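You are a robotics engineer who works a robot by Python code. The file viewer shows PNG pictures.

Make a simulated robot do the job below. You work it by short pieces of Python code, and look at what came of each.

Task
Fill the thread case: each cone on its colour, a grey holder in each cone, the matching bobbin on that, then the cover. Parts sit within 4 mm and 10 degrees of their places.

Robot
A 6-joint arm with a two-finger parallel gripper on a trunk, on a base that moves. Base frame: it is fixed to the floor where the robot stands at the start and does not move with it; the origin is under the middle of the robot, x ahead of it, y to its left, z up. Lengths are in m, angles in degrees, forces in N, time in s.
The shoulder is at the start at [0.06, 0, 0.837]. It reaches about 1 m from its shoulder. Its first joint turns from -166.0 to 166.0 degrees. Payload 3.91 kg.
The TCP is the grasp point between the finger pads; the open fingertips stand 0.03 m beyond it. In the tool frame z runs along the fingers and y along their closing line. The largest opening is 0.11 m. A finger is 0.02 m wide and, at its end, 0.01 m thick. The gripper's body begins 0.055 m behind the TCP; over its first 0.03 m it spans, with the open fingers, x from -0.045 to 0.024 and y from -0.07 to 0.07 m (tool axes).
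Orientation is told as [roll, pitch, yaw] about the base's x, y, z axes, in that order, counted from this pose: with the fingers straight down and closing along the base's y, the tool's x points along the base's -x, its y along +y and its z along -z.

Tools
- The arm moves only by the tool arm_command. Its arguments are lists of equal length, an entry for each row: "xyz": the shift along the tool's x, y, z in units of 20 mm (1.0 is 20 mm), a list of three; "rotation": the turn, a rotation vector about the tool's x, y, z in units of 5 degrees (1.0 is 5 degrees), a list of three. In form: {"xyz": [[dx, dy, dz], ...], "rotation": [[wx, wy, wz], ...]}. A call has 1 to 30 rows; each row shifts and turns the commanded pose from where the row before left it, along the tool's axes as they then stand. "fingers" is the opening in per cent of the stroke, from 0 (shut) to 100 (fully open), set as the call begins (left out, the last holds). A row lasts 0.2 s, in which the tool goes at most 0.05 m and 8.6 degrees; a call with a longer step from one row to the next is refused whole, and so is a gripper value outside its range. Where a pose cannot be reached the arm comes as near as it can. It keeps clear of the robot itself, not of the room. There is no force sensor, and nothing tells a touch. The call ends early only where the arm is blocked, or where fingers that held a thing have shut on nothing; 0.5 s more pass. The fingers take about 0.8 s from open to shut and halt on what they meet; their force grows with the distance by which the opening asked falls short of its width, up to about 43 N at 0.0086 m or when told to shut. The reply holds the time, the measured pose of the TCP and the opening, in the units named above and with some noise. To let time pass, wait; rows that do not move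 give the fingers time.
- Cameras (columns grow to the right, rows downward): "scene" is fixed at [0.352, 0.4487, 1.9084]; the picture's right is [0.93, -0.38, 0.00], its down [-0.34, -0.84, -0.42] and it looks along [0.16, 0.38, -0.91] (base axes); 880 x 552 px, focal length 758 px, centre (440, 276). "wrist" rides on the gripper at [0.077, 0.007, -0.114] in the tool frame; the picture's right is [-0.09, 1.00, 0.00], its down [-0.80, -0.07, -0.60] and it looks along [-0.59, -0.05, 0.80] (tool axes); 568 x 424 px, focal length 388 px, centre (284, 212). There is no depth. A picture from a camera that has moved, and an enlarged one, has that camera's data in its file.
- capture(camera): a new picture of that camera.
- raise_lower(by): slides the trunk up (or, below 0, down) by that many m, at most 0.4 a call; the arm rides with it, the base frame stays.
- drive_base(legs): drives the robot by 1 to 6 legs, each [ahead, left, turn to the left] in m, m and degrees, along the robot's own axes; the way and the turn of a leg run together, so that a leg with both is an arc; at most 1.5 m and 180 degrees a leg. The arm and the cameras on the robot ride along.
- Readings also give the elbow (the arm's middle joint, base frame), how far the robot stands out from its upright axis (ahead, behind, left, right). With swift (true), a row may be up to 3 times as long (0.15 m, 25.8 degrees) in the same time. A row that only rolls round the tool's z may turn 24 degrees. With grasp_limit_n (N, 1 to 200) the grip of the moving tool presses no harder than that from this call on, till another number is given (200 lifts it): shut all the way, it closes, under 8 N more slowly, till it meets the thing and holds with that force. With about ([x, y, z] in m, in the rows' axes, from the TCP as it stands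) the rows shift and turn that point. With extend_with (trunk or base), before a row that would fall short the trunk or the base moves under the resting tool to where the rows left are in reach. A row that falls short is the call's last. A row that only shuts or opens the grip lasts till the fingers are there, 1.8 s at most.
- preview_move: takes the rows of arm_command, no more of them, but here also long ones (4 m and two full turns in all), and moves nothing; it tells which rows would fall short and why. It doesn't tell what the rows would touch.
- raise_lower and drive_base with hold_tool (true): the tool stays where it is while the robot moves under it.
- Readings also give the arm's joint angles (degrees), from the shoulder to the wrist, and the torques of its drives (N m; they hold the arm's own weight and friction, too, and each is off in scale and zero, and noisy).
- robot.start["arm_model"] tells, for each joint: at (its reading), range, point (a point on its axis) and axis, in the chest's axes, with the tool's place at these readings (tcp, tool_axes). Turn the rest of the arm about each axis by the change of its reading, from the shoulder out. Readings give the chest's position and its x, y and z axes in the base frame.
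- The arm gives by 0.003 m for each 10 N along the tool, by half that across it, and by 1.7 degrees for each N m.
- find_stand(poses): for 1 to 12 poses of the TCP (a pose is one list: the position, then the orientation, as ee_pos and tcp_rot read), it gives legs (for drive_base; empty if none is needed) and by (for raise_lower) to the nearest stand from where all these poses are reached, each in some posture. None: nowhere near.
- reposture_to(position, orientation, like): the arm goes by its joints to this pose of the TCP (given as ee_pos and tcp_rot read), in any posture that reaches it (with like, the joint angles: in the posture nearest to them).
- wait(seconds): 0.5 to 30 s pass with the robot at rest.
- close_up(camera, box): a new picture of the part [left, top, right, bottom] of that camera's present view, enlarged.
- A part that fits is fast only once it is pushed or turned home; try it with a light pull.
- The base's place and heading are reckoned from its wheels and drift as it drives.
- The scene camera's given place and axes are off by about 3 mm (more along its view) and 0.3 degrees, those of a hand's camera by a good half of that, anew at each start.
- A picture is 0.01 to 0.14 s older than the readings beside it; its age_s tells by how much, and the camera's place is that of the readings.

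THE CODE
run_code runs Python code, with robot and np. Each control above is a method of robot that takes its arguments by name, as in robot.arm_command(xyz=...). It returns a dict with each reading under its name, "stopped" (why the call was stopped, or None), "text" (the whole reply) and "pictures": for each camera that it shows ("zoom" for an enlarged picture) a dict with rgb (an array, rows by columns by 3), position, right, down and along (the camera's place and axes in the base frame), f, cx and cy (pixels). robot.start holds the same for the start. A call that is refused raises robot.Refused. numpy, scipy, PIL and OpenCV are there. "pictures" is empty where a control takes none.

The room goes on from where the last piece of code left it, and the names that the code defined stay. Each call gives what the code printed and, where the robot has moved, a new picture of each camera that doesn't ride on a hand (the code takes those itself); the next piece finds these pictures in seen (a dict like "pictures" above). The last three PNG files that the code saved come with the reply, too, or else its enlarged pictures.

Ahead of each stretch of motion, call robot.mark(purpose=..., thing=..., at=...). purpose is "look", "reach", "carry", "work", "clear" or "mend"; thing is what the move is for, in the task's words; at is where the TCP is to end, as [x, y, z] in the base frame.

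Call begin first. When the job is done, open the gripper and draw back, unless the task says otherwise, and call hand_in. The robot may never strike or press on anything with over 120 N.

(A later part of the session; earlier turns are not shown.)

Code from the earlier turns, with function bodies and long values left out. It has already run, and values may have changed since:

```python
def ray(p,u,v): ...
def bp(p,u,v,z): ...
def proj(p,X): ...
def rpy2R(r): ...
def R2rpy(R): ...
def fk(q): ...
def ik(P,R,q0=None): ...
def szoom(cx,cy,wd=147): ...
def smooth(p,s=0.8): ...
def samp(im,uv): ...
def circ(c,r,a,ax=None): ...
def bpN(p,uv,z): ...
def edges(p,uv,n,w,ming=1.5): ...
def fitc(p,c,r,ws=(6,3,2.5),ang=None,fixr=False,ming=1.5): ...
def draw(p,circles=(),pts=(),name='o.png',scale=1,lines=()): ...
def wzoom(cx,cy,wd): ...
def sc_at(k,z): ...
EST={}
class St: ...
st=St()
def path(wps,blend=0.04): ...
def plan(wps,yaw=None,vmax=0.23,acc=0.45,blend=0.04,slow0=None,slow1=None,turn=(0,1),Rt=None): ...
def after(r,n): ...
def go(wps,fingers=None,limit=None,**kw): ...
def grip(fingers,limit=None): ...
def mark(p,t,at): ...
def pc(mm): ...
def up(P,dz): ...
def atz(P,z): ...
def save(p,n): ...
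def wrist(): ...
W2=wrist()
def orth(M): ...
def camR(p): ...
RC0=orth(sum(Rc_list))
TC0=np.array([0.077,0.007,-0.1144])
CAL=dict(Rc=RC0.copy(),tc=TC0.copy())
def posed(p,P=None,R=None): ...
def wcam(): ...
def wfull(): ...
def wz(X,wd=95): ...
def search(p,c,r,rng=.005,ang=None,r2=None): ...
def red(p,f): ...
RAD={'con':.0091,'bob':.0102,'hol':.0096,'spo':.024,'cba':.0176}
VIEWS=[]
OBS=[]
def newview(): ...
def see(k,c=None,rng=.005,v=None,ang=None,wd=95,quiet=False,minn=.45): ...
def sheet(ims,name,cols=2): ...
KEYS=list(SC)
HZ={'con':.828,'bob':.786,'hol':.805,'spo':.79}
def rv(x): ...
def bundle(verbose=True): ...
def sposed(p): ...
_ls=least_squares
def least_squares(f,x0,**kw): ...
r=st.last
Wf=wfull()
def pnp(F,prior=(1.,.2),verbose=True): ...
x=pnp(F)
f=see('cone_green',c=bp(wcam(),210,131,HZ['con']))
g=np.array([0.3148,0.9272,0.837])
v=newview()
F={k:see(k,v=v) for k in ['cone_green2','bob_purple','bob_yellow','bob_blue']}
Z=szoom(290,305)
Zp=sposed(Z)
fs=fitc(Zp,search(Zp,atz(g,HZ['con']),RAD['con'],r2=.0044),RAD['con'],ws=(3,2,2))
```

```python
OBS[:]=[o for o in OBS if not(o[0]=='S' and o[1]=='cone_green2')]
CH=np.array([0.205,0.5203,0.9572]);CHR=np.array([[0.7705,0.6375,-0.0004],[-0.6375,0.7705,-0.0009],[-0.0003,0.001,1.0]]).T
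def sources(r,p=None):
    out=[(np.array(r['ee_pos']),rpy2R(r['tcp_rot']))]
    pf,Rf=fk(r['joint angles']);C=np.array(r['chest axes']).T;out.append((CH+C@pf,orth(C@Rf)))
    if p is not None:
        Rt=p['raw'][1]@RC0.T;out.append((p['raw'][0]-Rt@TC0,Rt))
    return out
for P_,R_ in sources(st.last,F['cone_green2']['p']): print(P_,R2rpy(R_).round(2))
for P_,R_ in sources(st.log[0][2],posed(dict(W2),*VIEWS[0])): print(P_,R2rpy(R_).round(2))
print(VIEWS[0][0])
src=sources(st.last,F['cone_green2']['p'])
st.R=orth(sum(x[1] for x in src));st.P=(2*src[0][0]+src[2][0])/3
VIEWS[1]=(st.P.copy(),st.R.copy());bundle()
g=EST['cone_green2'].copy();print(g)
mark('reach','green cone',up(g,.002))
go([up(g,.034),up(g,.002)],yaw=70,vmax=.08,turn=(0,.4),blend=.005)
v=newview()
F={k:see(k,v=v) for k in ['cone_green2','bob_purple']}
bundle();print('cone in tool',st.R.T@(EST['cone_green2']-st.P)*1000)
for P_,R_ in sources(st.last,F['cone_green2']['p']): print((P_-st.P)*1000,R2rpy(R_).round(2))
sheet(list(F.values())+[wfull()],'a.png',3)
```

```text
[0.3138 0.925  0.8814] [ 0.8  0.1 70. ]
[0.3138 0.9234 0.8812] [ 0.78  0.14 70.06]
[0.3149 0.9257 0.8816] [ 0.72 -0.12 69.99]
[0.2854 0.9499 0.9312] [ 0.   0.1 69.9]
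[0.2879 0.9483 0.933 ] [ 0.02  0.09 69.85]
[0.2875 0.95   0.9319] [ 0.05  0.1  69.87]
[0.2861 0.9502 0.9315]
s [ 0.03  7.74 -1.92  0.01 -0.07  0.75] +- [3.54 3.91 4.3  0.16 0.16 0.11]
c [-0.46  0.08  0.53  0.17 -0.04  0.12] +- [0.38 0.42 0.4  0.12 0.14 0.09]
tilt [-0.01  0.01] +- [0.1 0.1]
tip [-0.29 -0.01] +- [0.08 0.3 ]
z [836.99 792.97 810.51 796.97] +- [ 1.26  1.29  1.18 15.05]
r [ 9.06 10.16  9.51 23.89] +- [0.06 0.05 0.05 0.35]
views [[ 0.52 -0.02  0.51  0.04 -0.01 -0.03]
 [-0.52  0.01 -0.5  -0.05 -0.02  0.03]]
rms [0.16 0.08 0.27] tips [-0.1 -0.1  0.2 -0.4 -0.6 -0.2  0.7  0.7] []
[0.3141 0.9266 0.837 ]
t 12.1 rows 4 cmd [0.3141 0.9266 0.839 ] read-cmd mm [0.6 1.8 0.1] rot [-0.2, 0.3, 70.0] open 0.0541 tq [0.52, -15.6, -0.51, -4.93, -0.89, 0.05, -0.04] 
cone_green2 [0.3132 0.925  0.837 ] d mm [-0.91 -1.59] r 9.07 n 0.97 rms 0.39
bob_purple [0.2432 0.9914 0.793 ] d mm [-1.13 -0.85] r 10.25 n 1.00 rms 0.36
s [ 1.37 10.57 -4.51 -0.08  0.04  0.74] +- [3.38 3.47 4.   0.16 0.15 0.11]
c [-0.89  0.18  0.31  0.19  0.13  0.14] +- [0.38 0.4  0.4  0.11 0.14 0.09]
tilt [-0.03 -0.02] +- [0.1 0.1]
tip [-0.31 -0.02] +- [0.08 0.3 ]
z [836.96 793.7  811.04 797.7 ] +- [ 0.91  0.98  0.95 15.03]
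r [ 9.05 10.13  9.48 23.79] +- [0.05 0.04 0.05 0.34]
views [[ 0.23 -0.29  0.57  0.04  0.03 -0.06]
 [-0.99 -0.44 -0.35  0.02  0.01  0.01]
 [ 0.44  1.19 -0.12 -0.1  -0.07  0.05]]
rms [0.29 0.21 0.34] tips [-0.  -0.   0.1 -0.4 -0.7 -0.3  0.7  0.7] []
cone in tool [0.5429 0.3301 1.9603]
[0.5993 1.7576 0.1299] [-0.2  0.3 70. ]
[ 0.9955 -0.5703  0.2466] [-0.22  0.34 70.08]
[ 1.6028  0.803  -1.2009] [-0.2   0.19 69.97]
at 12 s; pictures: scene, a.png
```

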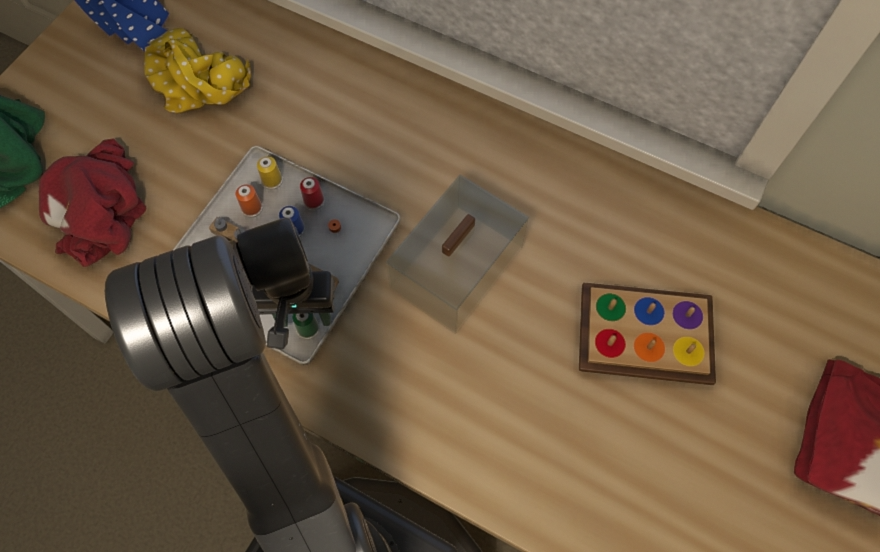

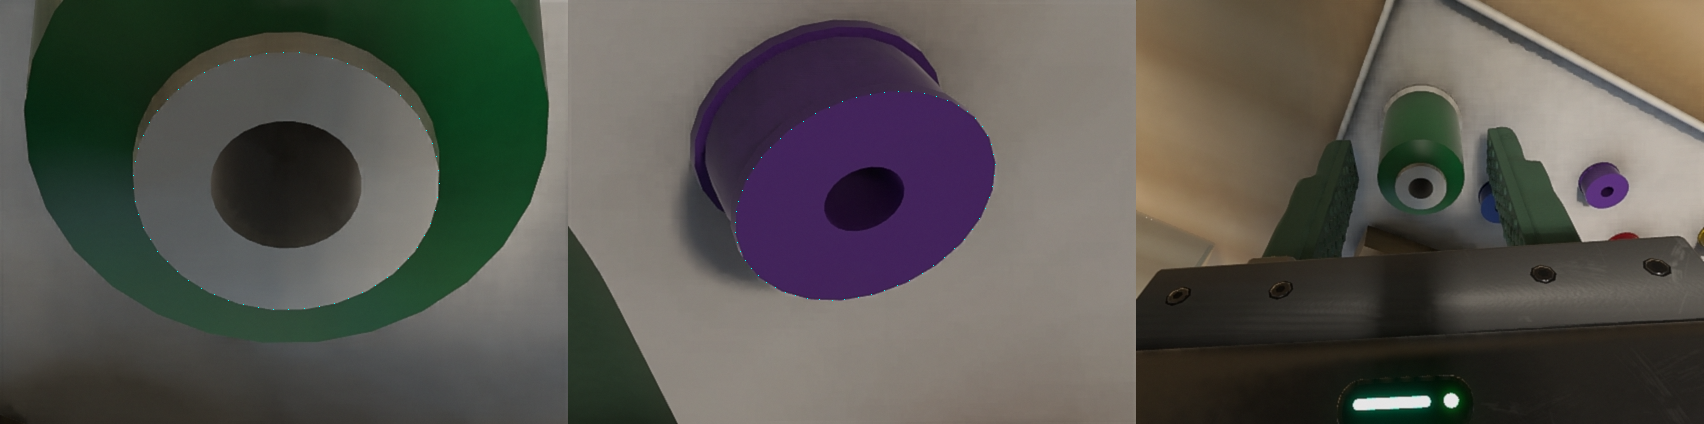

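```python
def meas(r=None):
    s=sources(st.last if r is None else r);return s[0][0].astype(float),orth(s[0][1]+s[1][1])
def wcam(): return posed(dict(position=np.zeros(3),right=[1,0,0],down=[0,1,0],along=[0,0,1],f=388.5,cx=284.,cy=212.),*meas())
def wfull(): return posed(wrist(),*meas())
def wz(X,wd=95): return posed(wzoom(*proj(wcam(),X),wd),*meas())
def newview(): VIEWS.append(meas());return len(VIEWS)-1
def p3(f,r):
    o=f['p']['position'];return o+(f['c']-o)*r/f['r']
def intool(X):
    P,R=meas();return R.T@(X-P)
VIEWS[2]=meas();VIEWS[1]=(VIEWS[1][0],meas(st.log[2][2])[1]);VIEWS[0]=(VIEWS[0][0],meas(st.log[0][2])[1])
def least_squares(f,x0,**kw):
    if len(x0)>60:
        nv=len(VIEWS);wv=np.tile([.55,.55,.55,1,1,1],nv)
        def g(x):
            e=f(x);e[-6*nv:]*=wv;return np.r_[e,(x[19]-x[17]-4)/15]
        return _ls(g,x0,**kw)
    return _ls(f,x0,**kw)
bundle()
def cone_base(top,zoff=.0515):
    c=up(top,-zoff);p=wz(c,110);a0=np.degrees(np.arctan2(*(p['position']-c)[[1,0]]))
    return p,a0
f0=see('cone_green2');top0=p3(f0,RAD['con']);print('before',intool(top0)*1000)
pb0,a0=cone_base(top0)
grip(0,limit=20)
f1=see('cone_green2',c=top0);top1=p3(f1,RAD['con']);HT=intool(top1);print('held',HT*1000)
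pb1,a0=cone_base(top0)
sheet([f0,f1,draw(pb0,circles=[(up(top0,-.0515),.0174),(up(top0,-.0545),.0174)],name=None),pb1],'a.png')
if 0.024<st.last['opening']<.036:
    s_=EST['spot_green'];mark('carry','green cone',up(s_,.056))
    go([atz(st.P,.98),atz(s_,.98),atz(s_,.92)],yaw=16.4,blend=[(.08,.08),(.06,.04)],turn=(.1,.9))
    Wf=wfull();draw(Wf,circles=[(EST[k],RAD[k[:3]]) for k in EST if k[:3]=='spo'],name='b.png',scale=2)
```

```text
s [ 1.78  8.24 -1.93 -0.01  0.05  0.71] +- [3.5  3.77 4.32 0.16 0.16 0.1 ]
c [-0.38 -0.19  0.54  0.08 -0.06  0.09] +- [0.37 0.41 0.4  0.11 0.14 0.09]
tilt [-0.01  0.01] +- [0.1  0.09]
tip [-0.29 -0.02] +- [0.08 0.3 ]
z [837.27 793.35 810.77 797.35] +- [ 1.07  1.15  1.07 15.04]
r [ 9.04 10.16  9.51 23.86] +- [0.05 0.05 0.05 0.34]
views [[ 0.49 -0.03  0.81  0.02 -0.    0.02]
 [-0.64  0.05 -0.52 -0.03 -0.01 -0.01]
 [ 0.12 -0.05 -0.19  0.01  0.   -0.01]]
rms [0.12 0.07 0.34] tips [-0.1  0.   0.2 -0.3 -0.6 -0.3  0.6  0.6] []
cone_green2 [0.3138 0.9267 0.8373] d mm [-0.06  0.15] r 9.04 n 0.97 rms 0.31
before [1.8858 0.2395 1.9015]
t 14.1 rows 1 cmd [0.3141 0.9266 0.839 ] read-cmd mm [0.8 1.9 0.6] rot [-0.1, 0.2, 70.0] open 0.033 tq [0.6, -14.07, -0.44, -4.44, -0.8, 0.3, -0.07] 
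cone_green2 [0.3146 0.9269 0.8372] d mm [0.76 0.2 ] r 9.07 n 0.99 rms 0.42
held [ 1.7903 -0.2399  2.108 ]
t 18.5 rows 16 cmd [0.7694 0.7782 0.92  ] read-cmd mm [0.1 2.1 1.5] rot [-0.4, -0.2, 16.5] open 0.033 tq [0.37, -21.38, -0.17, -7.8, -1.25, 0.17, 0.0]
at 19 s; pictures: scene, a.png, b.png
```

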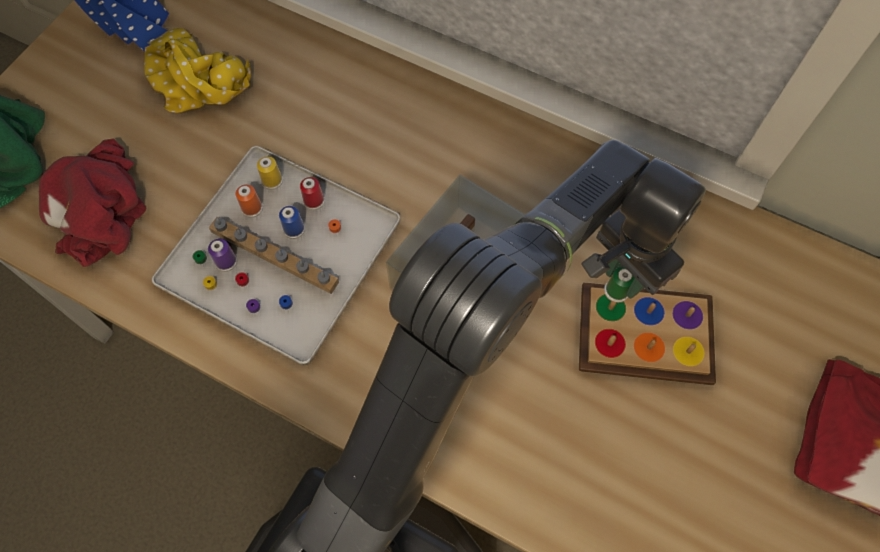

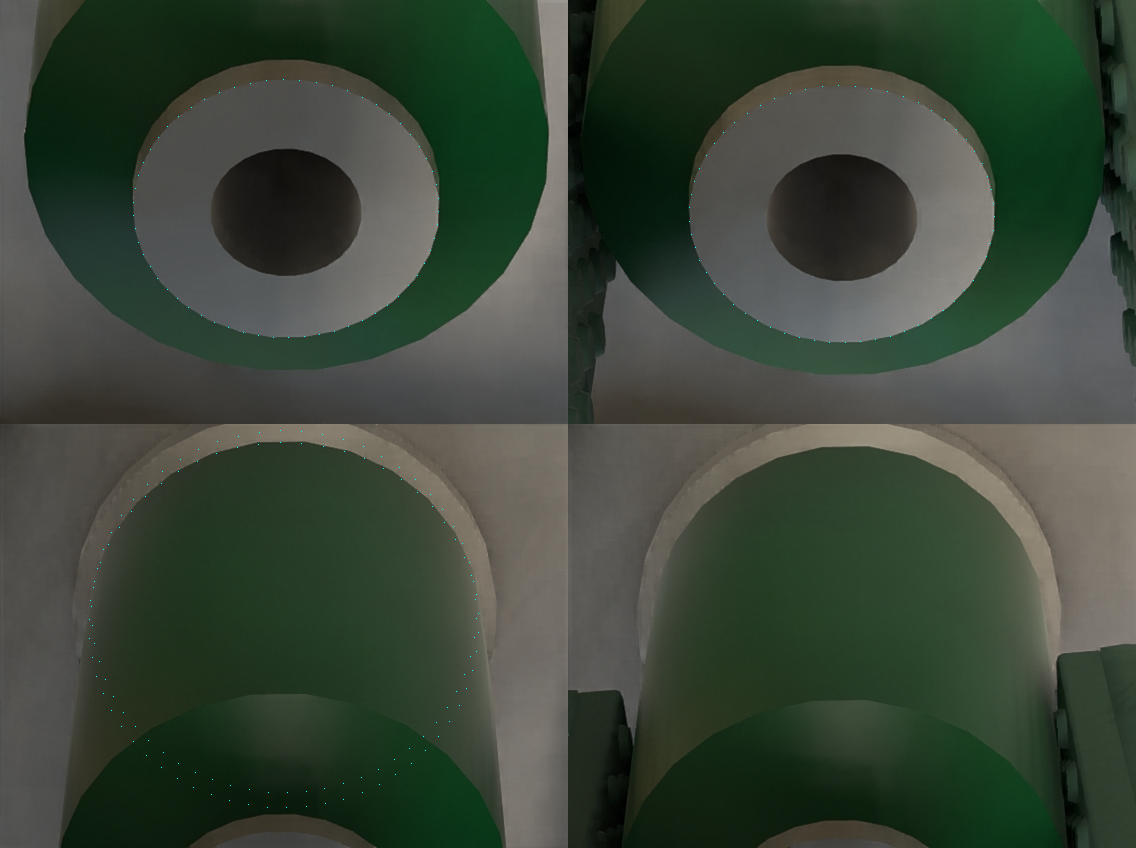

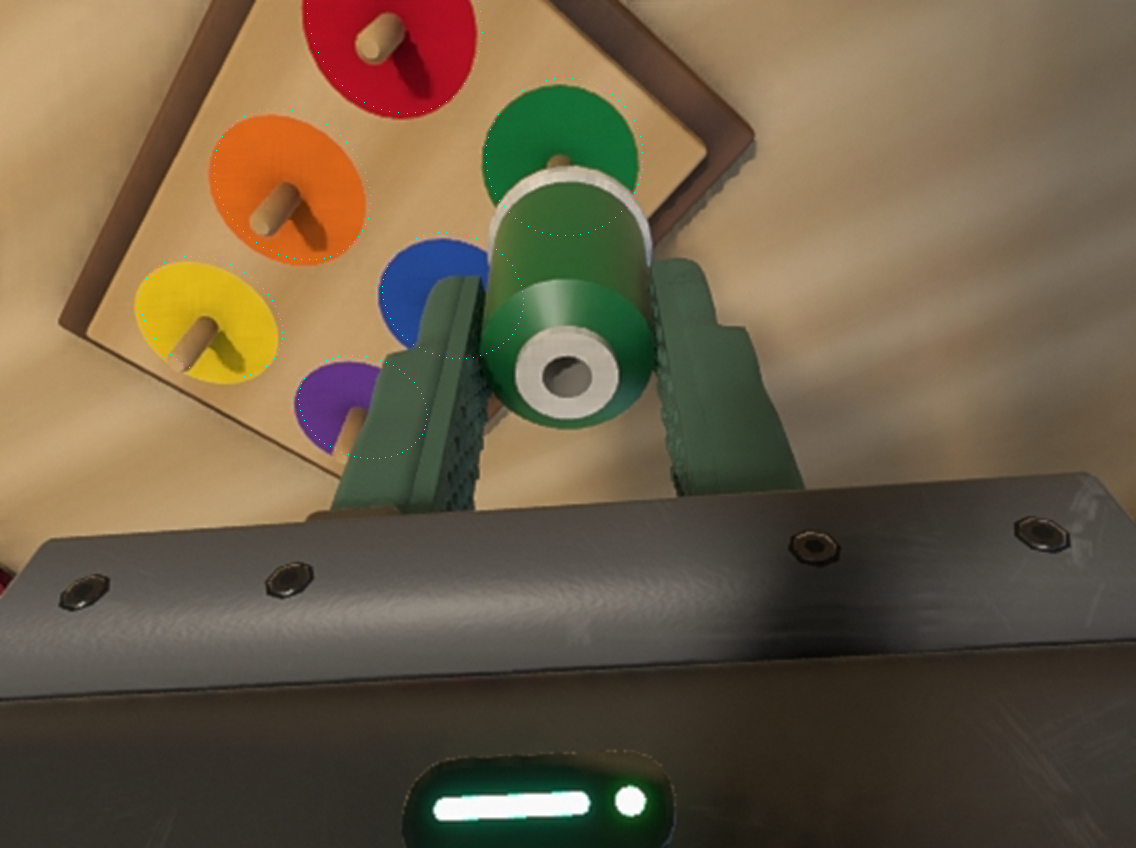

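```python
v=newview()
F={k:see(k,v=v,wd=125,minn=.35) for k in ['spot_green','spot_orange','spot_yellow','spot_red','spot_blue','spot_purple']}
bundle()
for k in KEYS:
    if k[:3]=='spo': print(k,EST[k])
def onaxis(f,xy):
    o=f['p']['position'];d=f['c']-o;t=((xy[:2]-o[:2])@d[:2])/(d[:2]@d[:2]);return o+t*d,f['r']*t
posed(pb0);posed(f0['p']);f0=dict(fitc(f0['p'],f0['c'],f0['r']),p=f0['p']);top0=p3(f0,RAD['con'])
a0=np.degrees(np.arctan2(*(pb0['position']-top0)[[1,0]]))
fb=dict(fitc(pb0,up(top0,-.0515),.0174,ang=a0+np.linspace(-80,80,80),ws=(5,4,4)),p=pb0);X,rb=onaxis(fb,top0);print('thread foot',(X-top0)*1000,rb,fb['n'])
ZB=(top0-X)[2];RAD['cba']=rb
P,R=meas()
ft=see('cone_x',c=P+R@HT);top=p3(ft,RAD['con']);print('top in tool',intool(top)*1000)
pb=wz(up(top,-ZB)+R[:,0]*.006,120);a0=np.degrees(np.arctan2(*(pb['position']-top)[[1,0]]))
fb=dict(fitc(pb,up(top,-ZB),rb,ang=a0+np.linspace(-80,80,80),ws=(7,4,4)),p=pb);bot=p3(fb,rb);print('foot in tool',intool(bot)*1000,intool(fb['c'])*1000,fb['n'])
print('foot - spot',(fb['c']-EST['spot_green'])*1000,'top-spot',(top-EST['spot_green'])*1000)
ims=[draw(pb,circles=[(fb['c'],fb['r']),(fb['c'],.0189),(up(fb['c'],-.003),.0189)],name=None)]
for k in ('spot_orange','spot_yellow'):
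    p=posed(F[k]['p']);f=fitc(p,EST[k],RAD['spo']);q=wz(up(EST[k],.015),60)
    ims.append(draw(q,circles=[(f['c'],.004),(up(f['c'],.027),.004),(up(f['c'],.030),.0025)],name=None))
sheet(ims+[F['spot_green']],'a.png')
Z=szoom(622,295,120);save(Z,'b.png')
```

```text
spot_green [0.7716 0.7773 0.7974] d mm [ 2.21 -0.92] r 24.09 n 0.66 rms 0.34
spot_orange [0.7968 0.6953 0.7974] d mm [ 2.36 -1.62] r 24.11 n 1.00 rms 0.29
spot_yellow [0.8504 0.667  0.7973] d mm [ 2.77 -1.9 ] r 24.11 n 0.95 rms 0.28
spot_red [0.7433 0.7237 0.7974] d mm [ 1.92 -1.33] r 24.09 n 0.59 rms 0.33
spot_blue [0.8252 0.7489 0.7974] d mm [ 2.62 -1.24] r 24.07 n 0.50 rms 0.30
spot_purple [0.8788 0.7205 0.7973] d mm [ 3.07 -1.5 ] r 24.11 n 0.54 rms 0.36
s [ 2.18  6.27  2.4  -0.01  0.05  0.72] +- [2.76 2.38 1.6  0.12 0.12 0.08]
c [-0.37 -0.25  0.57  0.07 -0.07  0.07] +- [0.27 0.34 0.37 0.09 0.1  0.07]
tilt [0.   0.01] +- [0.09 0.09]
tip [-0.29 -0.  ] +- [0.08 0.3 ]
z [836.63 792.5  809.92 798.63] +- [0.81 0.75 0.69 0.85]
r [ 9.08 10.21  9.55 23.95] +- [0.03 0.03 0.03 0.05]
views [[ 0.47  0.03  1.06  0.03 -0.    0.02]
 [-0.54  0.03 -0.49 -0.04 -0.01 -0.02]
 [ 0.21 -0.05 -0.34  0.01 -0.   -0.02]
 [-0.16 -0.04 -0.08 -0.    0.    0.02]]
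rms [0.13 0.1  0.37] tips [-0.1 -0.1  0.2 -0.4 -0.6 -0.2  0.6  0.7] []
spot_green [0.771  0.7772 0.7986]
spot_blue [0.8243 0.749  0.7986]
spot_purple [0.8776 0.7208 0.7986]
spot_red [0.7429 0.7239 0.7986]
spot_orange [0.7961 0.6957 0.7986]
spot_yellow [0.8494 0.6676 0.7986]
thread foot [ -0.0617   0.0291 -51.7493] 0.017573614530627637 0.95
cone_x [0.7679 0.7795 0.9194] d mm [ 0.02 -0.01] r 9.07 n 1.00 rms 0.38
top in tool [ 1.6415 -0.2674  2.3087]
foot in tool [ 1.4306  0.1045 54.0301] [ 1.4184  0.1035 54.0572] 1.0
foot - spot [-2.7536  2.5806 68.8039] top-spot [ -3.031    2.3965 120.5531]
at 19 s; pictures: a.png, b.png
```

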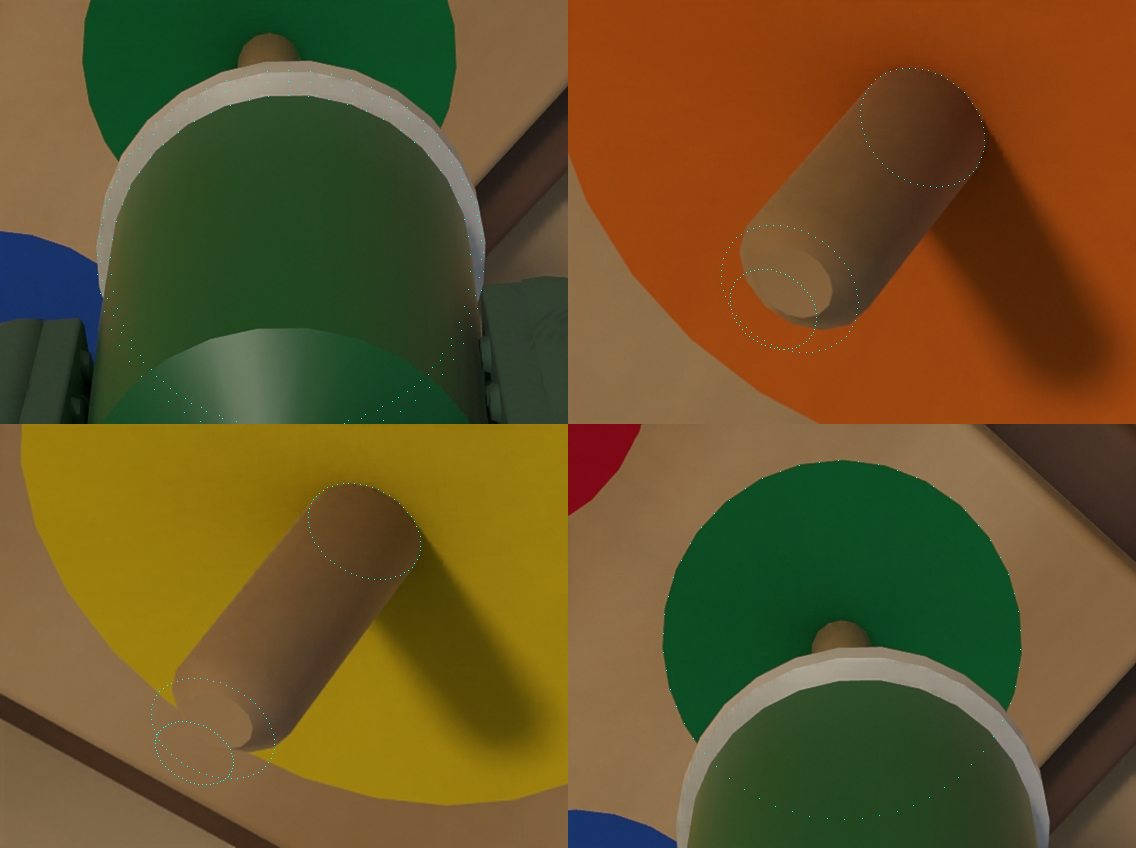

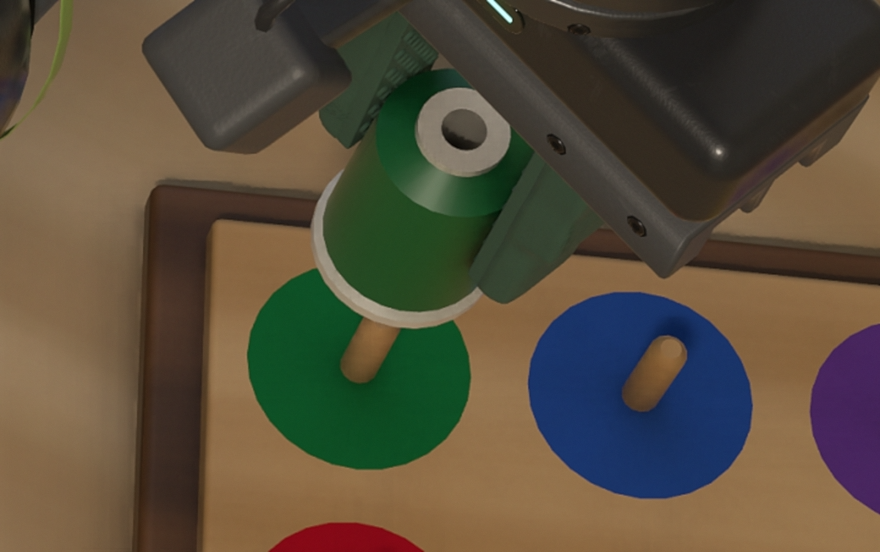

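```python
FT=intool(fb['c']);HT=intool(top)
st.R=rv([-.3,-.17,.05])@st.R;st.P=st.P+[.0003,.002,.0015]
def aim(X,pt,yaw):
    # command that brings tool point pt to X
    return st.P+(X-rpy2R([0,0,yaw])@pt-meas()[0])
def held_cone(show=None):
    global HT,FT
    P,R=meas()
    ft=see('cone_x',c=P+R@HT,quiet=True);top=p3(ft,RAD['con'])
    c=top+R[:,2]*ZB;pb=wz(c+R[:,0]*.006,120);a0=np.degrees(np.arctan2(*(pb['position']-top)[[1,0]]))
    fb=dict(fitc(pb,c,RAD['cba'],ang=a0+np.linspace(-80,80,80),ws=(8,4,4)),p=pb)
    fb['im']=draw(pb,circles=[(fb['c'],fb['r'])],name=None)
    HT,FT=intool(top),intool(fb['c']);print('held top',(HT*1000).round(2),'foot',(FT*1000).round(2),'n %.2f %.2f r %.2f'%(ft['n'],fb['n'],fb['r']*1000))
    return top,fb['c'],[ft,fb]
def group(keys,pos=None,wd=150,ws=(8,4,3),freez=True):
    # common shift of several known rims as seen from the present view
    data=[];cam=wcam()
    for k in keys:
        c=EST[k] if pos is None else pos[k];uv=proj(cam,c)
        if -15<uv[1]<235 and 10<uv[0]<558: data.append((k,c,RAD[k[:3]],wz(c,wd)))
    a=np.linspace(0,2*np.pi,120,endpoint=False);best=None
    g=np.arange(-.004,.00401,.00025);D=np.array([[x,y,0] for x in g for y in g]);sc=0
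    for k,c,r,p in data:
        im=smooth(p);i1=samp(im,proj(p,circ(c,r-.0003,a[::3])[None]+D[:,None]));i2=samp(im,proj(p,circ(c,r+.0003,a[::3])[None]+D[:,None]))
        sc=sc+np.sqrt(np.linalg.norm(i1-i2,axis=-1)).mean(1)
    d=D[sc.argmax()].copy()
    for w in ws:
        Es=[]
        for k,c,r,p in data:
            uv=proj(p,circ(c+d,r,a));t=proj(p,circ(c+d,r,a+1e-3))-uv;n=np.c_[t[:,1],-t[:,0]];n/=np.linalg.norm(n,axis=1)[:,None]
            E,ok=edges(p,uv,n,w,3);Es.append(E[ok])
        def f(x):
            return np.r_[np.concatenate([(np.linalg.norm(bpN(p,E,c[2]+x[2]/1000)-c-x/1000,axis=1)-r)*1e4 for (k,c,r,p),E in zip(data,Es) if len(E)]),x[2]*(.5 if freez else 50)]
        s=_ls(f,d*1000,loss='cauchy',f_scale=.8);d=s.x/1000
    print('group',[k for k,*_ in data],'shift mm',(d*1000).round(2),'inliers',int((np.abs(s.fun)<1.5).sum()))
    return d,[draw(p,circles=[(c+d,r)],name=None) for k,c,r,p in data],int((np.abs(s.fun)<1.5).sum())
SPOTS=[k for k in KEYS if k[:3]=='spo'];YC=16.4
s_=EST['spot_green'];T=aim(up(s_,.036),FT,YC)
go([up(T,.015),T],yaw=YC,vmax=.1,turn=(0,.5),blend=.008)
top,foot,ims=held_cone()
d,ims2,n=group(SPOTS)
print('foot-spot',(foot-s_-d)*1000,'top-spot',(top-s_-d)*1000)
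sheet(ims+ims2,'a.png',3)
```

```text
t 19.5 rows 3 cmd [0.7727 0.7774 0.8887] read-cmd mm [0.3 1.2 1. ] rot [0.1, 0.2, 16.3] open 0.033 tq [0.42, -22.9, -0.41, -7.08, -1.35, -0.03, -0.04] 
held top [ 1.54 -0.27  2.46] foot [ 1.31  0.08 54.21] n 0.99 1.00 r 17.60
group ['spot_green', 'spot_blue', 'spot_purple', 'spot_red', 'spot_orange', 'spot_yellow'] shift mm [-0.04  0.32  0.81] inliers 498
foot-spot [ 0.5398  0.9324 36.0446] top-spot [ 0.5863  0.4272 87.7935]
at 20 s; pictures: scene, a.png
```

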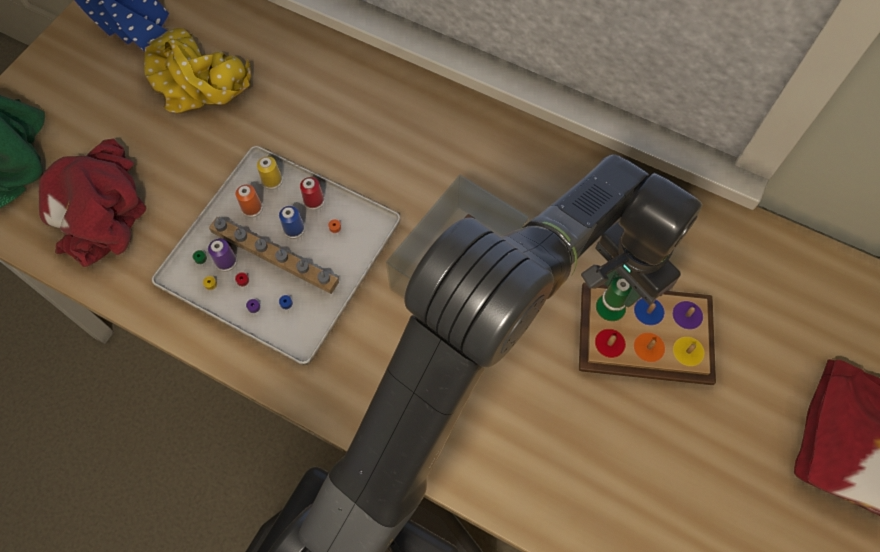

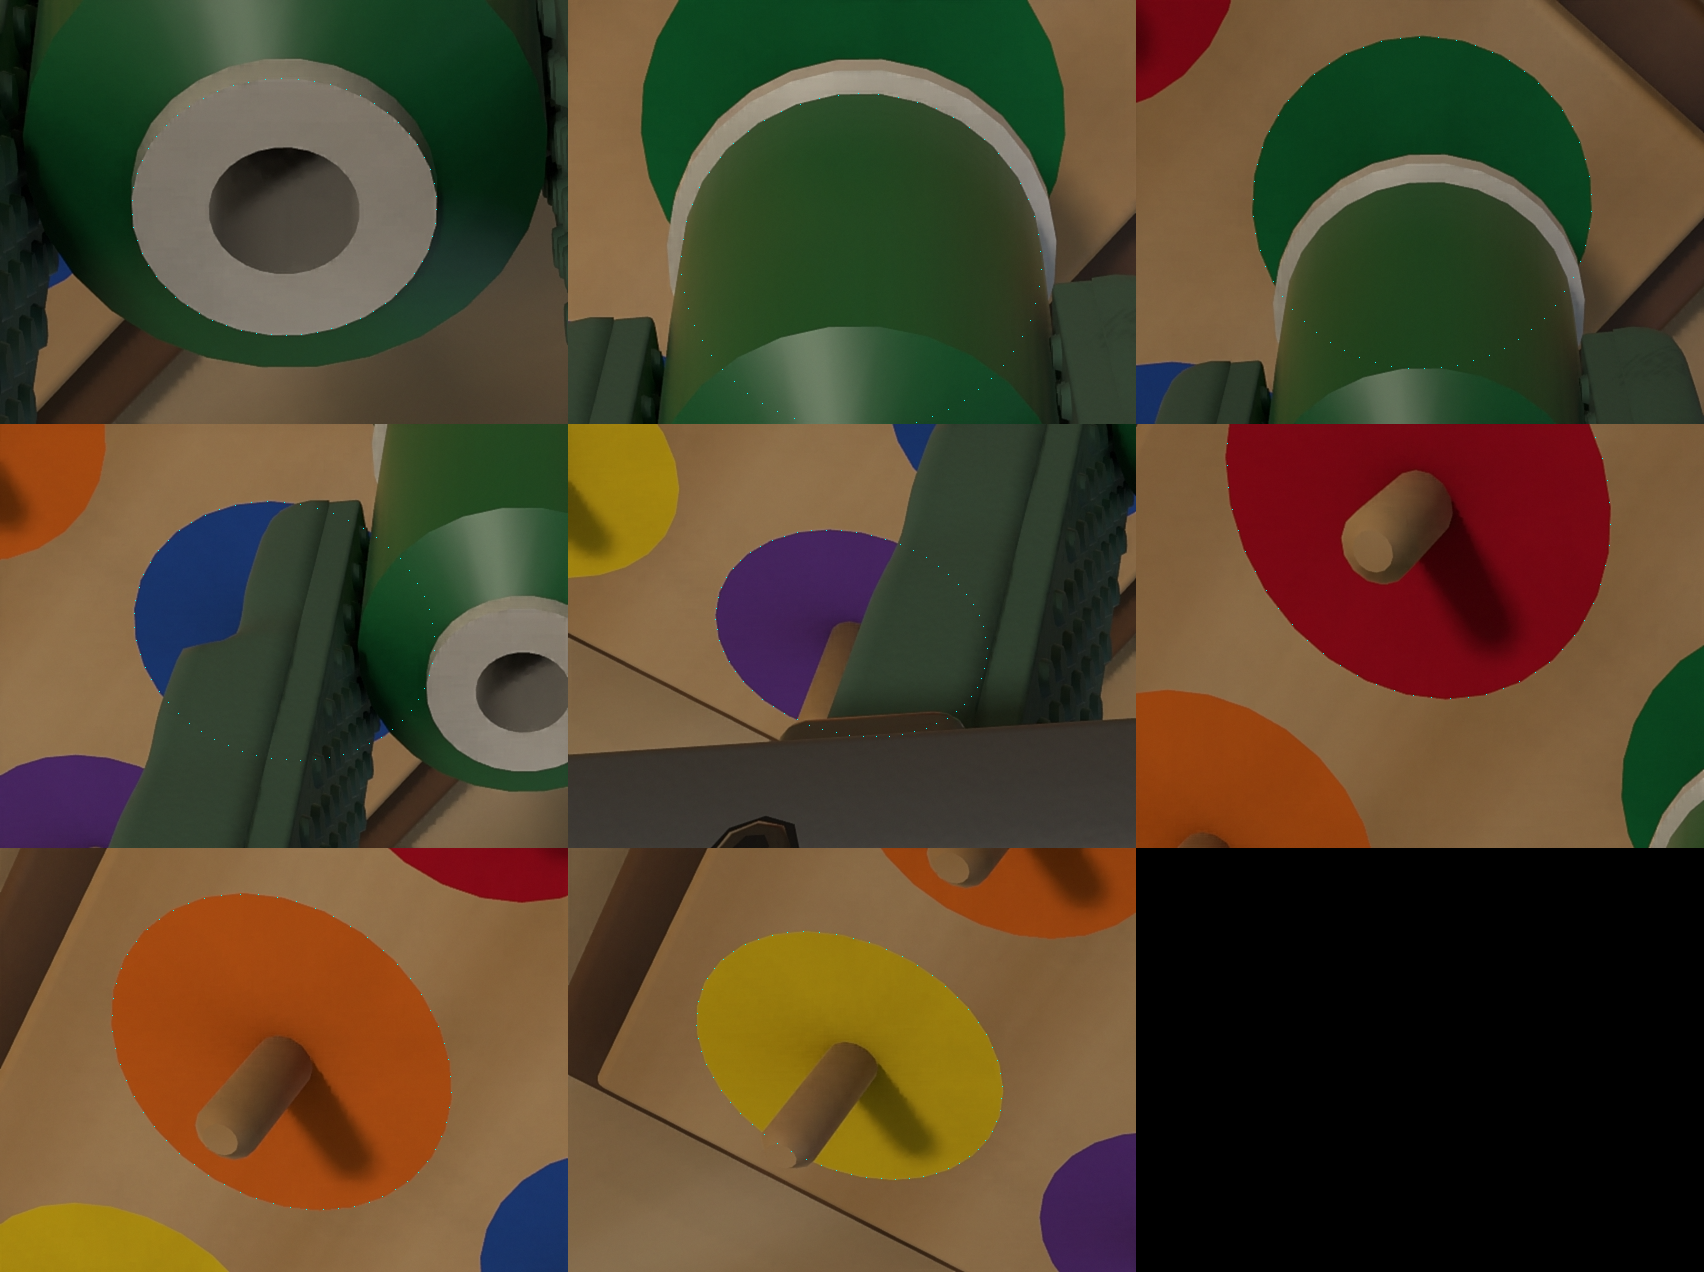

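```python
v=newview()
for k in ['spot_green','spot_orange','spot_yellow','spot_red']: see(k,c=EST[k]+d,v=v,wd=140,rng=.001,quiet=True)
e=.75*foot+.25*top-s_-d;h=(foot-s_-d)[2]
T=st.P-[e[0],e[1],h-.0018]
mark('carry','green cone',T)
go([atz(T,st.P[2]-.004),T],vmax=.045,blend=.002)
top,foot,ims=held_cone()
d,ims2,n=group(SPOTS)
print('foot-spot',(foot-s_-d)*1000,'top-spot',(top-s_-d)*1000)
sheet(ims+ims2[:1]+[wfull()],'a.png',2)
```

```text
t 20.6 rows 4 cmd [0.7721 0.7766 0.8544] read-cmd mm [-0.1  1.1  2.2] rot [0.1, 0.1, 16.3] open 0.033 tq [2.38, -17.82, -0.27, -5.57, -1.11, -0.29, -0.12] 
held top [ 1.52 -0.24  2.41] foot [ 1.39  0.02 54.16] n 0.98 1.00 r 17.60
group ['spot_green', 'spot_blue', 'spot_red', 'spot_orange', 'spot_yellow'] shift mm [-0.77 -0.19 -0.23] inliers 431
foot-spot [0.3351 0.4602 4.0405] top-spot [ 0.3405  0.0728 55.7897]
at 21 s; pictures: scene, a.png
```

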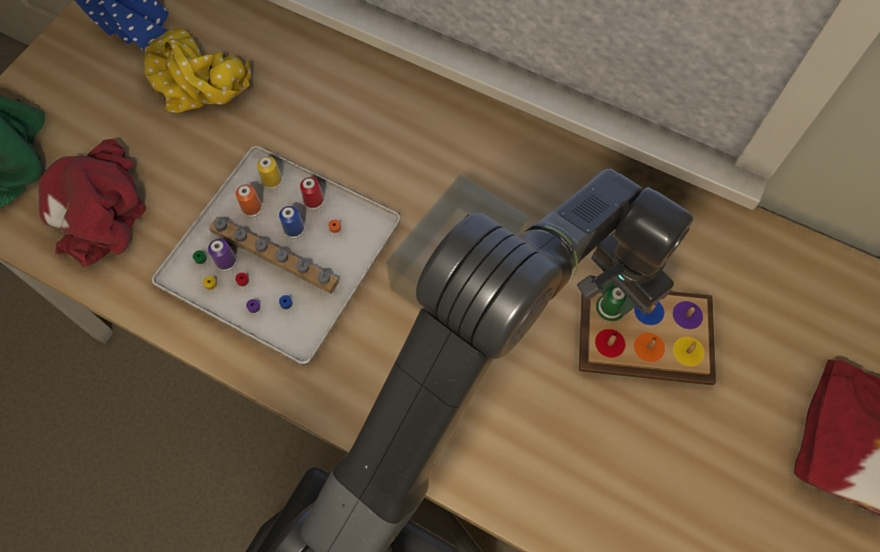

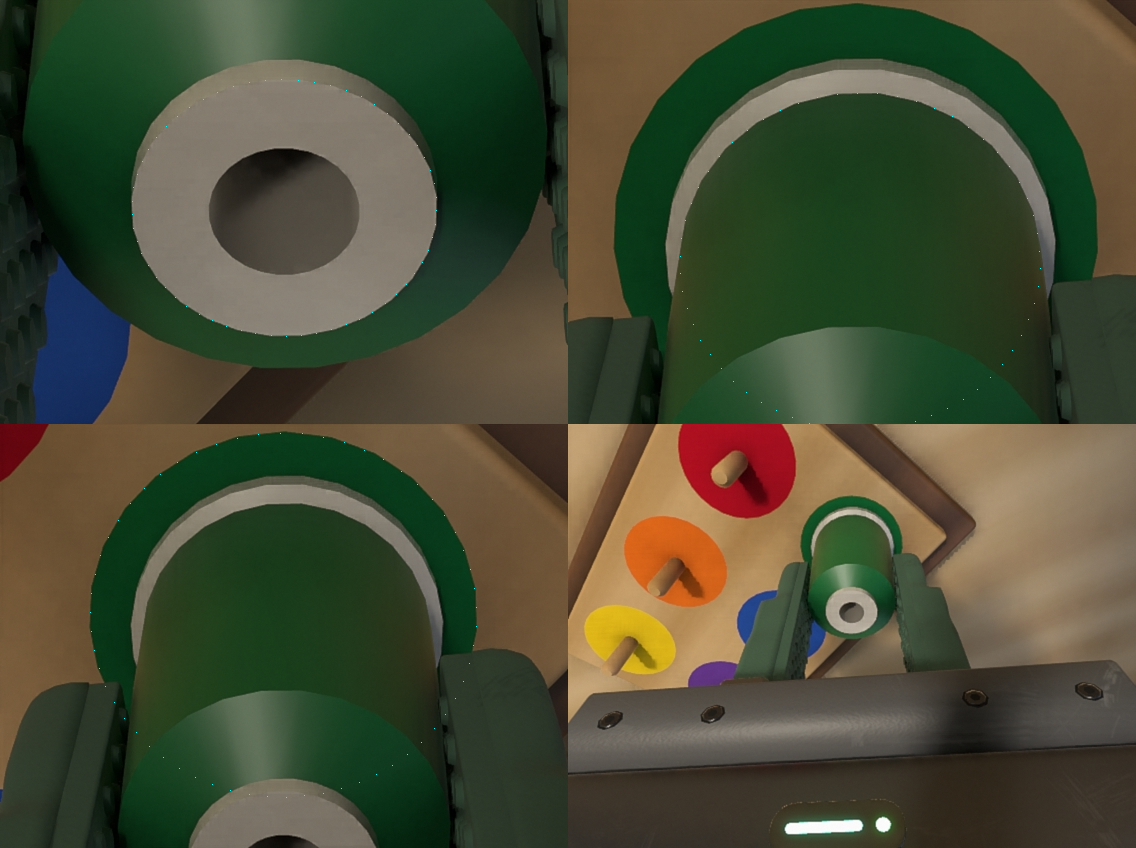

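```python
ONTRAY=[k for k in KEYS if k[:3]!='spo' and not k.startswith('cone_green')]
def clear(k,yaw,op,ztip):
    c=EST[k];R=rpy2R([0,0,yaw]);m=(9,'')
    for j in ONTRAY:
        if j==k: continue
        parts={'con':[(.0198,HZ['con'])],'bob':[(.0103,HZ['bob'])],'hol':[(.0097,HZ['hol']),(.003,HZ['hol']+.02)]}[j[:3]]
        for r,zt in parts:
            if zt<ztip-.003: continue
            q=np.abs(R.T@(EST[j]-c));th=.011 if zt<ztip+.015 else .02
            m=min(m,(np.hypot(max(q[0]-.011,0),max(q[1]-op/2-th,0))-r,j))
    return round(m[0]*1000,1),m[1]
for k in ONTRAY:
    if k[:3]=='con': print(k,[(y,clear(k,y,.048,.808)) for y in (55,70,85)])
PLACED={}
mark('clear','green cone',up(st.P,.05))
grip(pc(48))
f=see('cone_x',c=top,quiet=True);d,ims2,n=group(SPOTS);PLACED['green']=p3(f,RAD['con'])-d;print('placed',(PLACED['green']-s_)*1000)
bundle()
g=EST['cone_blue'].copy();mark('reach','blue cone',up(g,.002))
go([atz(st.P,.96),atz(g,.96),up(g,.044)],yaw=70,blend=[(.06,.08),(.08,.05)],turn=(.08,.9))
v=newview()
F={k:see(k,v=v) for k in ['cone_blue','bob_orange']}
sheet(list(F.values())+[wfull()],'a.png',3)
```

```text
cone_yellow [(55, (np.float64(20.4), 'cone_red')), (70, (np.float64(23.3), 'cone_orange')), (85, (np.float64(13.4), 'cone_orange'))]
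cone_orange [(55, (np.float64(20.4), 'cone_blue')), (70, (np.float64(23.3), 'cone_yellow')), (85, (np.float64(13.4), 'cone_yellow'))]
cone_red [(55, (np.float64(20.4), 'cone_yellow')), (70, (np.float64(23.3), 'cone_blue')), (85, (np.float64(13.4), 'cone_blue'))]
cone_blue [(55, (np.float64(20.4), 'cone_orange')), (70, (np.float64(23.3), 'cone_red')), (85, (np.float64(13.4), 'cone_red'))]
cone_purple [(55, (np.float64(19.0), 'hol2')), (70, (np.float64(14.5), 'hol1')), (85, (np.float64(6.3), 'hol1'))]
t 21.5 rows 1 cmd [0.7721 0.7766 0.8544] read-cmd mm [ 0.3  0.9 -1.1] rot [0.1, 0.2, 16.3] open 0.0478 tq [0.54, -23.08, -0.48, -6.85, -1.2, 0.01, -0.07] 
group ['spot_green', 'spot_blue', 'spot_red', 'spot_orange', 'spot_yellow'] shift mm [-0.63  0.47  0.02] inliers 407
placed [ 0.4861  0.2791 55.7507]
s [ 2.21  6.23  2.32 -0.01  0.04  0.74] +- [2.69 2.32 1.4  0.11 0.11 0.07]
c [-0.34 -0.24  0.58  0.08 -0.08  0.06] +- [0.25 0.33 0.37 0.09 0.09 0.07]
tilt [-0.    0.02] +- [0.08 0.09]
tip [-0.29 -0.  ] +- [0.08 0.3 ]
z [836.63 792.5  809.95 799.14] +- [0.79 0.73 0.67 0.7 ]
r [ 9.09 10.21  9.55 23.94] +- [0.03 0.03 0.03 0.04]
views [[ 0.47  0.06  1.07  0.02 -0.    0.02]
 [-0.52  0.05 -0.48 -0.03 -0.02 -0.01]
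 [ 0.24 -0.03 -0.33  0.01 -0.   -0.02]
 [-0.21  0.06  0.32  0.01  0.01  0.04]
 [ 0.01 -0.16 -0.44 -0.01 -0.01 -0.02]]
rms [0.13 0.1  0.36] tips [-0.1 -0.2  0.1 -0.5 -0.5 -0.1  0.6  0.8] []
t 25.8 rows 17 cmd [0.3457 1.1063 0.8806] read-cmd mm [ 0.  -0.6  2.2] rot [0.1, 0.0, 69.9] open 0.0478 tq [0.91, -22.35, -0.29, -7.15, -1.25, 0.03, -0.09] 
cone_blue [0.3457 1.1045 0.8366] d mm [ 0.05 -1.72] r 9.09 n 0.97 rms 0.30
bob_orange [0.4107 1.0807 0.7925] d mm [ 0.03 -1.77] r 10.24 n 0.97 rms 0.28
at 26 s; pictures: scene, a.png
```

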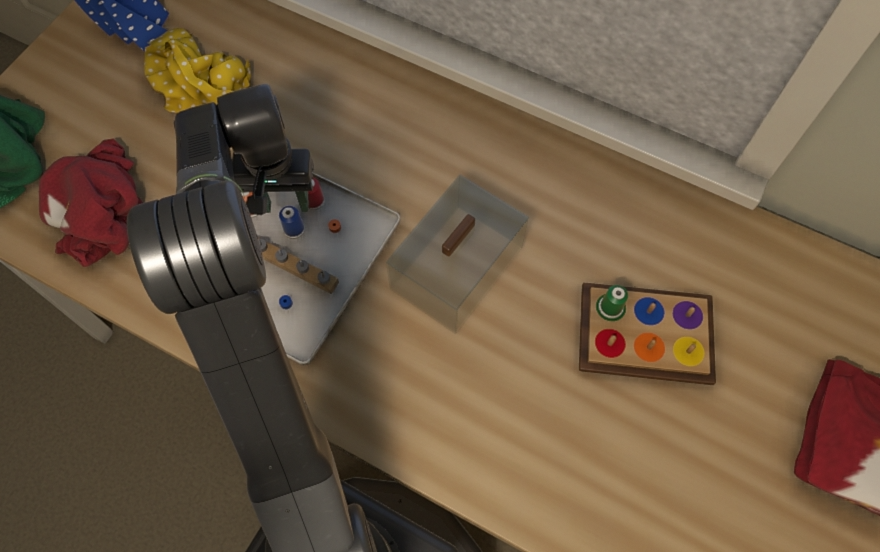

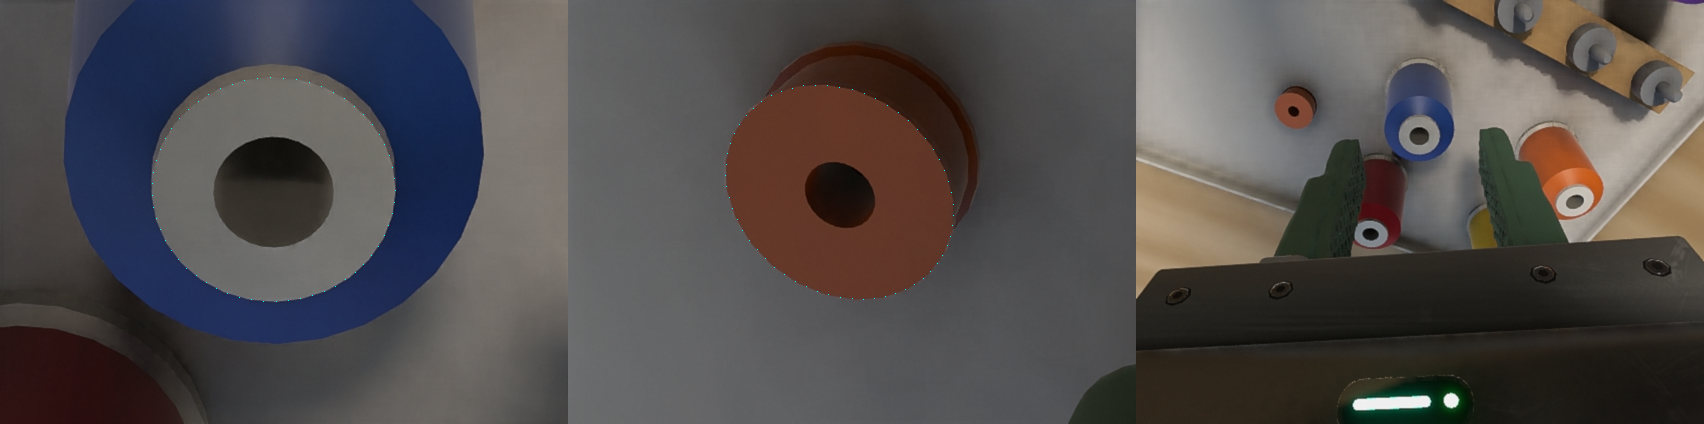

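```python
for k in ['cone_orange','cone_red','hol0','hol1']: see(k,v=v)
def pick_cone(col,f):
    global HT
    top=p3(f,RAD['con']);assert f['n']>.85 and abs(f['r']/RAD['con']-1)<.025
    T=np.r_[aim(top,np.zeros(3),70)[:2],HZ['con']+.002];mark('reach',col+' cone',T)
    go([atz(T,st.P[2]-.008),T],vmax=.08,blend=.005)
    f=see('cone_'+col,c=top,quiet=True);q=intool(p3(f,RAD['con']));print('before grip',q*1000)
    assert f['n']>.85 and abs(q[0])<.0035 and abs(q[1])<.003
    grip(0,limit=20);assert .030<st.last['opening']<.035
    HT=q*[1,0,1];ONTRAY.remove('cone_'+col)
    return held_cone()
def over_spot(col):
    top,foot,ims=held_cone();d,ims2,n=group(SPOTS);s_=EST['spot_'+col]+d
    print('foot-spot',((foot-s_)*1000).round(2),'top-spot',((top-s_)*1000).round(2))
    sheet(ims+[wfull()],'a.png',3);assert n>120
    return top-s_,foot-s_,d
def carry_cone(col,zt=.98):
    s_=EST['spot_'+col];T=up(s_,.039)-rpy2R([0,0,YC])@FT-[0.0003,.0007,0]
    mark('carry',col+' cone',up(T,-.035))
    go([atz(st.P,.9),atz(st.P,zt),atz(T,zt),T],yaw=YC,blend=[.0,(.04,.09),(.07,.06)],turn=(.1,.88),slow1=(.008,.05))
    return over_spot(col)
pick_cone('blue',F['cone_blue'])
bundle()
al=carry_cone('blue')
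```

```text
cone_orange [0.2904 1.1702 0.8367] d mm [-0.15 -1.41] r 9.10 n 1.00 rms 0.23
cone_red [0.3936 1.1449 0.8367] d mm [ 0.31 -1.59] r 9.11 n 0.84 rms 0.27
hol0 [0.2345 1.1424 0.81  ] d mm [-0.27 -1.51] r 9.57 n 0.90 rms 0.28
hol1 [0.2605 1.1116 0.81  ] d mm [-0.25 -1.59] r 9.57 n 0.94 rms 0.30
t 27.0 rows 4 cmd [0.3456 1.105  0.8386] read-cmd mm [-0.8  0.4  0.9] rot [0.1, 0.1, 69.9] open 0.0478 tq [0.91, -23.07, -0.36, -6.6, -1.21, -0.02, -0.05] 
before grip [0.5703 0.0746 3.3979]
t 28.5 rows 1 cmd [0.3456 1.105  0.8386] read-cmd mm [-1.   0.6  0.8] rot [-0.1, 0.0, 69.9] open 0.0328 tq [1.36, -22.5, -0.43, -7.04, -1.34, 0.01, -0.09] 
held top [ 0.59 -0.2   3.42] foot [ 0.6  -0.16 55.17] n 0.96 0.89 r 17.61
s [ 1.71  7.73  2.13 -0.08  0.02  0.73] +- [2.48 2.04 1.32 0.1  0.11 0.07]
c [-0.34 -0.26  0.57  0.09 -0.07  0.05] +- [0.23 0.3  0.37 0.08 0.08 0.06]
tilt [0.01 0.04] +- [0.08 0.08]
tip [-0.29 -0.  ] +- [0.08 0.3 ]
z [837.43 793.   810.38 799.14] +- [0.59 0.59 0.58 0.7 ]
r [ 9.05 10.19  9.54 23.94] +- [0.02 0.02 0.02 0.04]
views [[ 0.59 -0.26  1.12  0.02  0.    0.02]
 [-0.45 -0.23 -0.37 -0.03 -0.01 -0.01]
 [ 0.33 -0.28 -0.12  0.   -0.   -0.  ]
 [-0.39  0.03  0.24  0.01  0.01  0.04]
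 [-0.17 -0.18 -0.52 -0.01 -0.01 -0.03]
 [ 0.11  1.16 -0.16  0.   -0.02  0.02]]
rms [0.14 0.09 0.39] tips [ 0.  -0.3  0.2 -0.6 -0.5  0.1  0.6  0.9] []
t 33.5 rows 20 cmd [0.8242 0.7487 0.8933] read-cmd mm [ 0.1 -1.8 -2.1] rot [0.2, 0.0, 16.1] open 0.0328 tq [0.64, -24.01, -0.38, -7.88, -1.48, 0.04, 0.01] 
held top [ 0.88 -0.17  2.92] foot [ 0.74 -0.18 54.67] n 0.90 1.00 r 17.60
group ['spot_green', 'spot_blue', 'spot_purple', 'spot_orange', 'spot_yellow'] shift mm [-0.75  1.36 -0.42] inliers 341
foot-spot [ 0.35 -3.71 37.79] top-spot [ 0.27 -3.94 89.54]
at 34 s; pictures: scene, a.png
```

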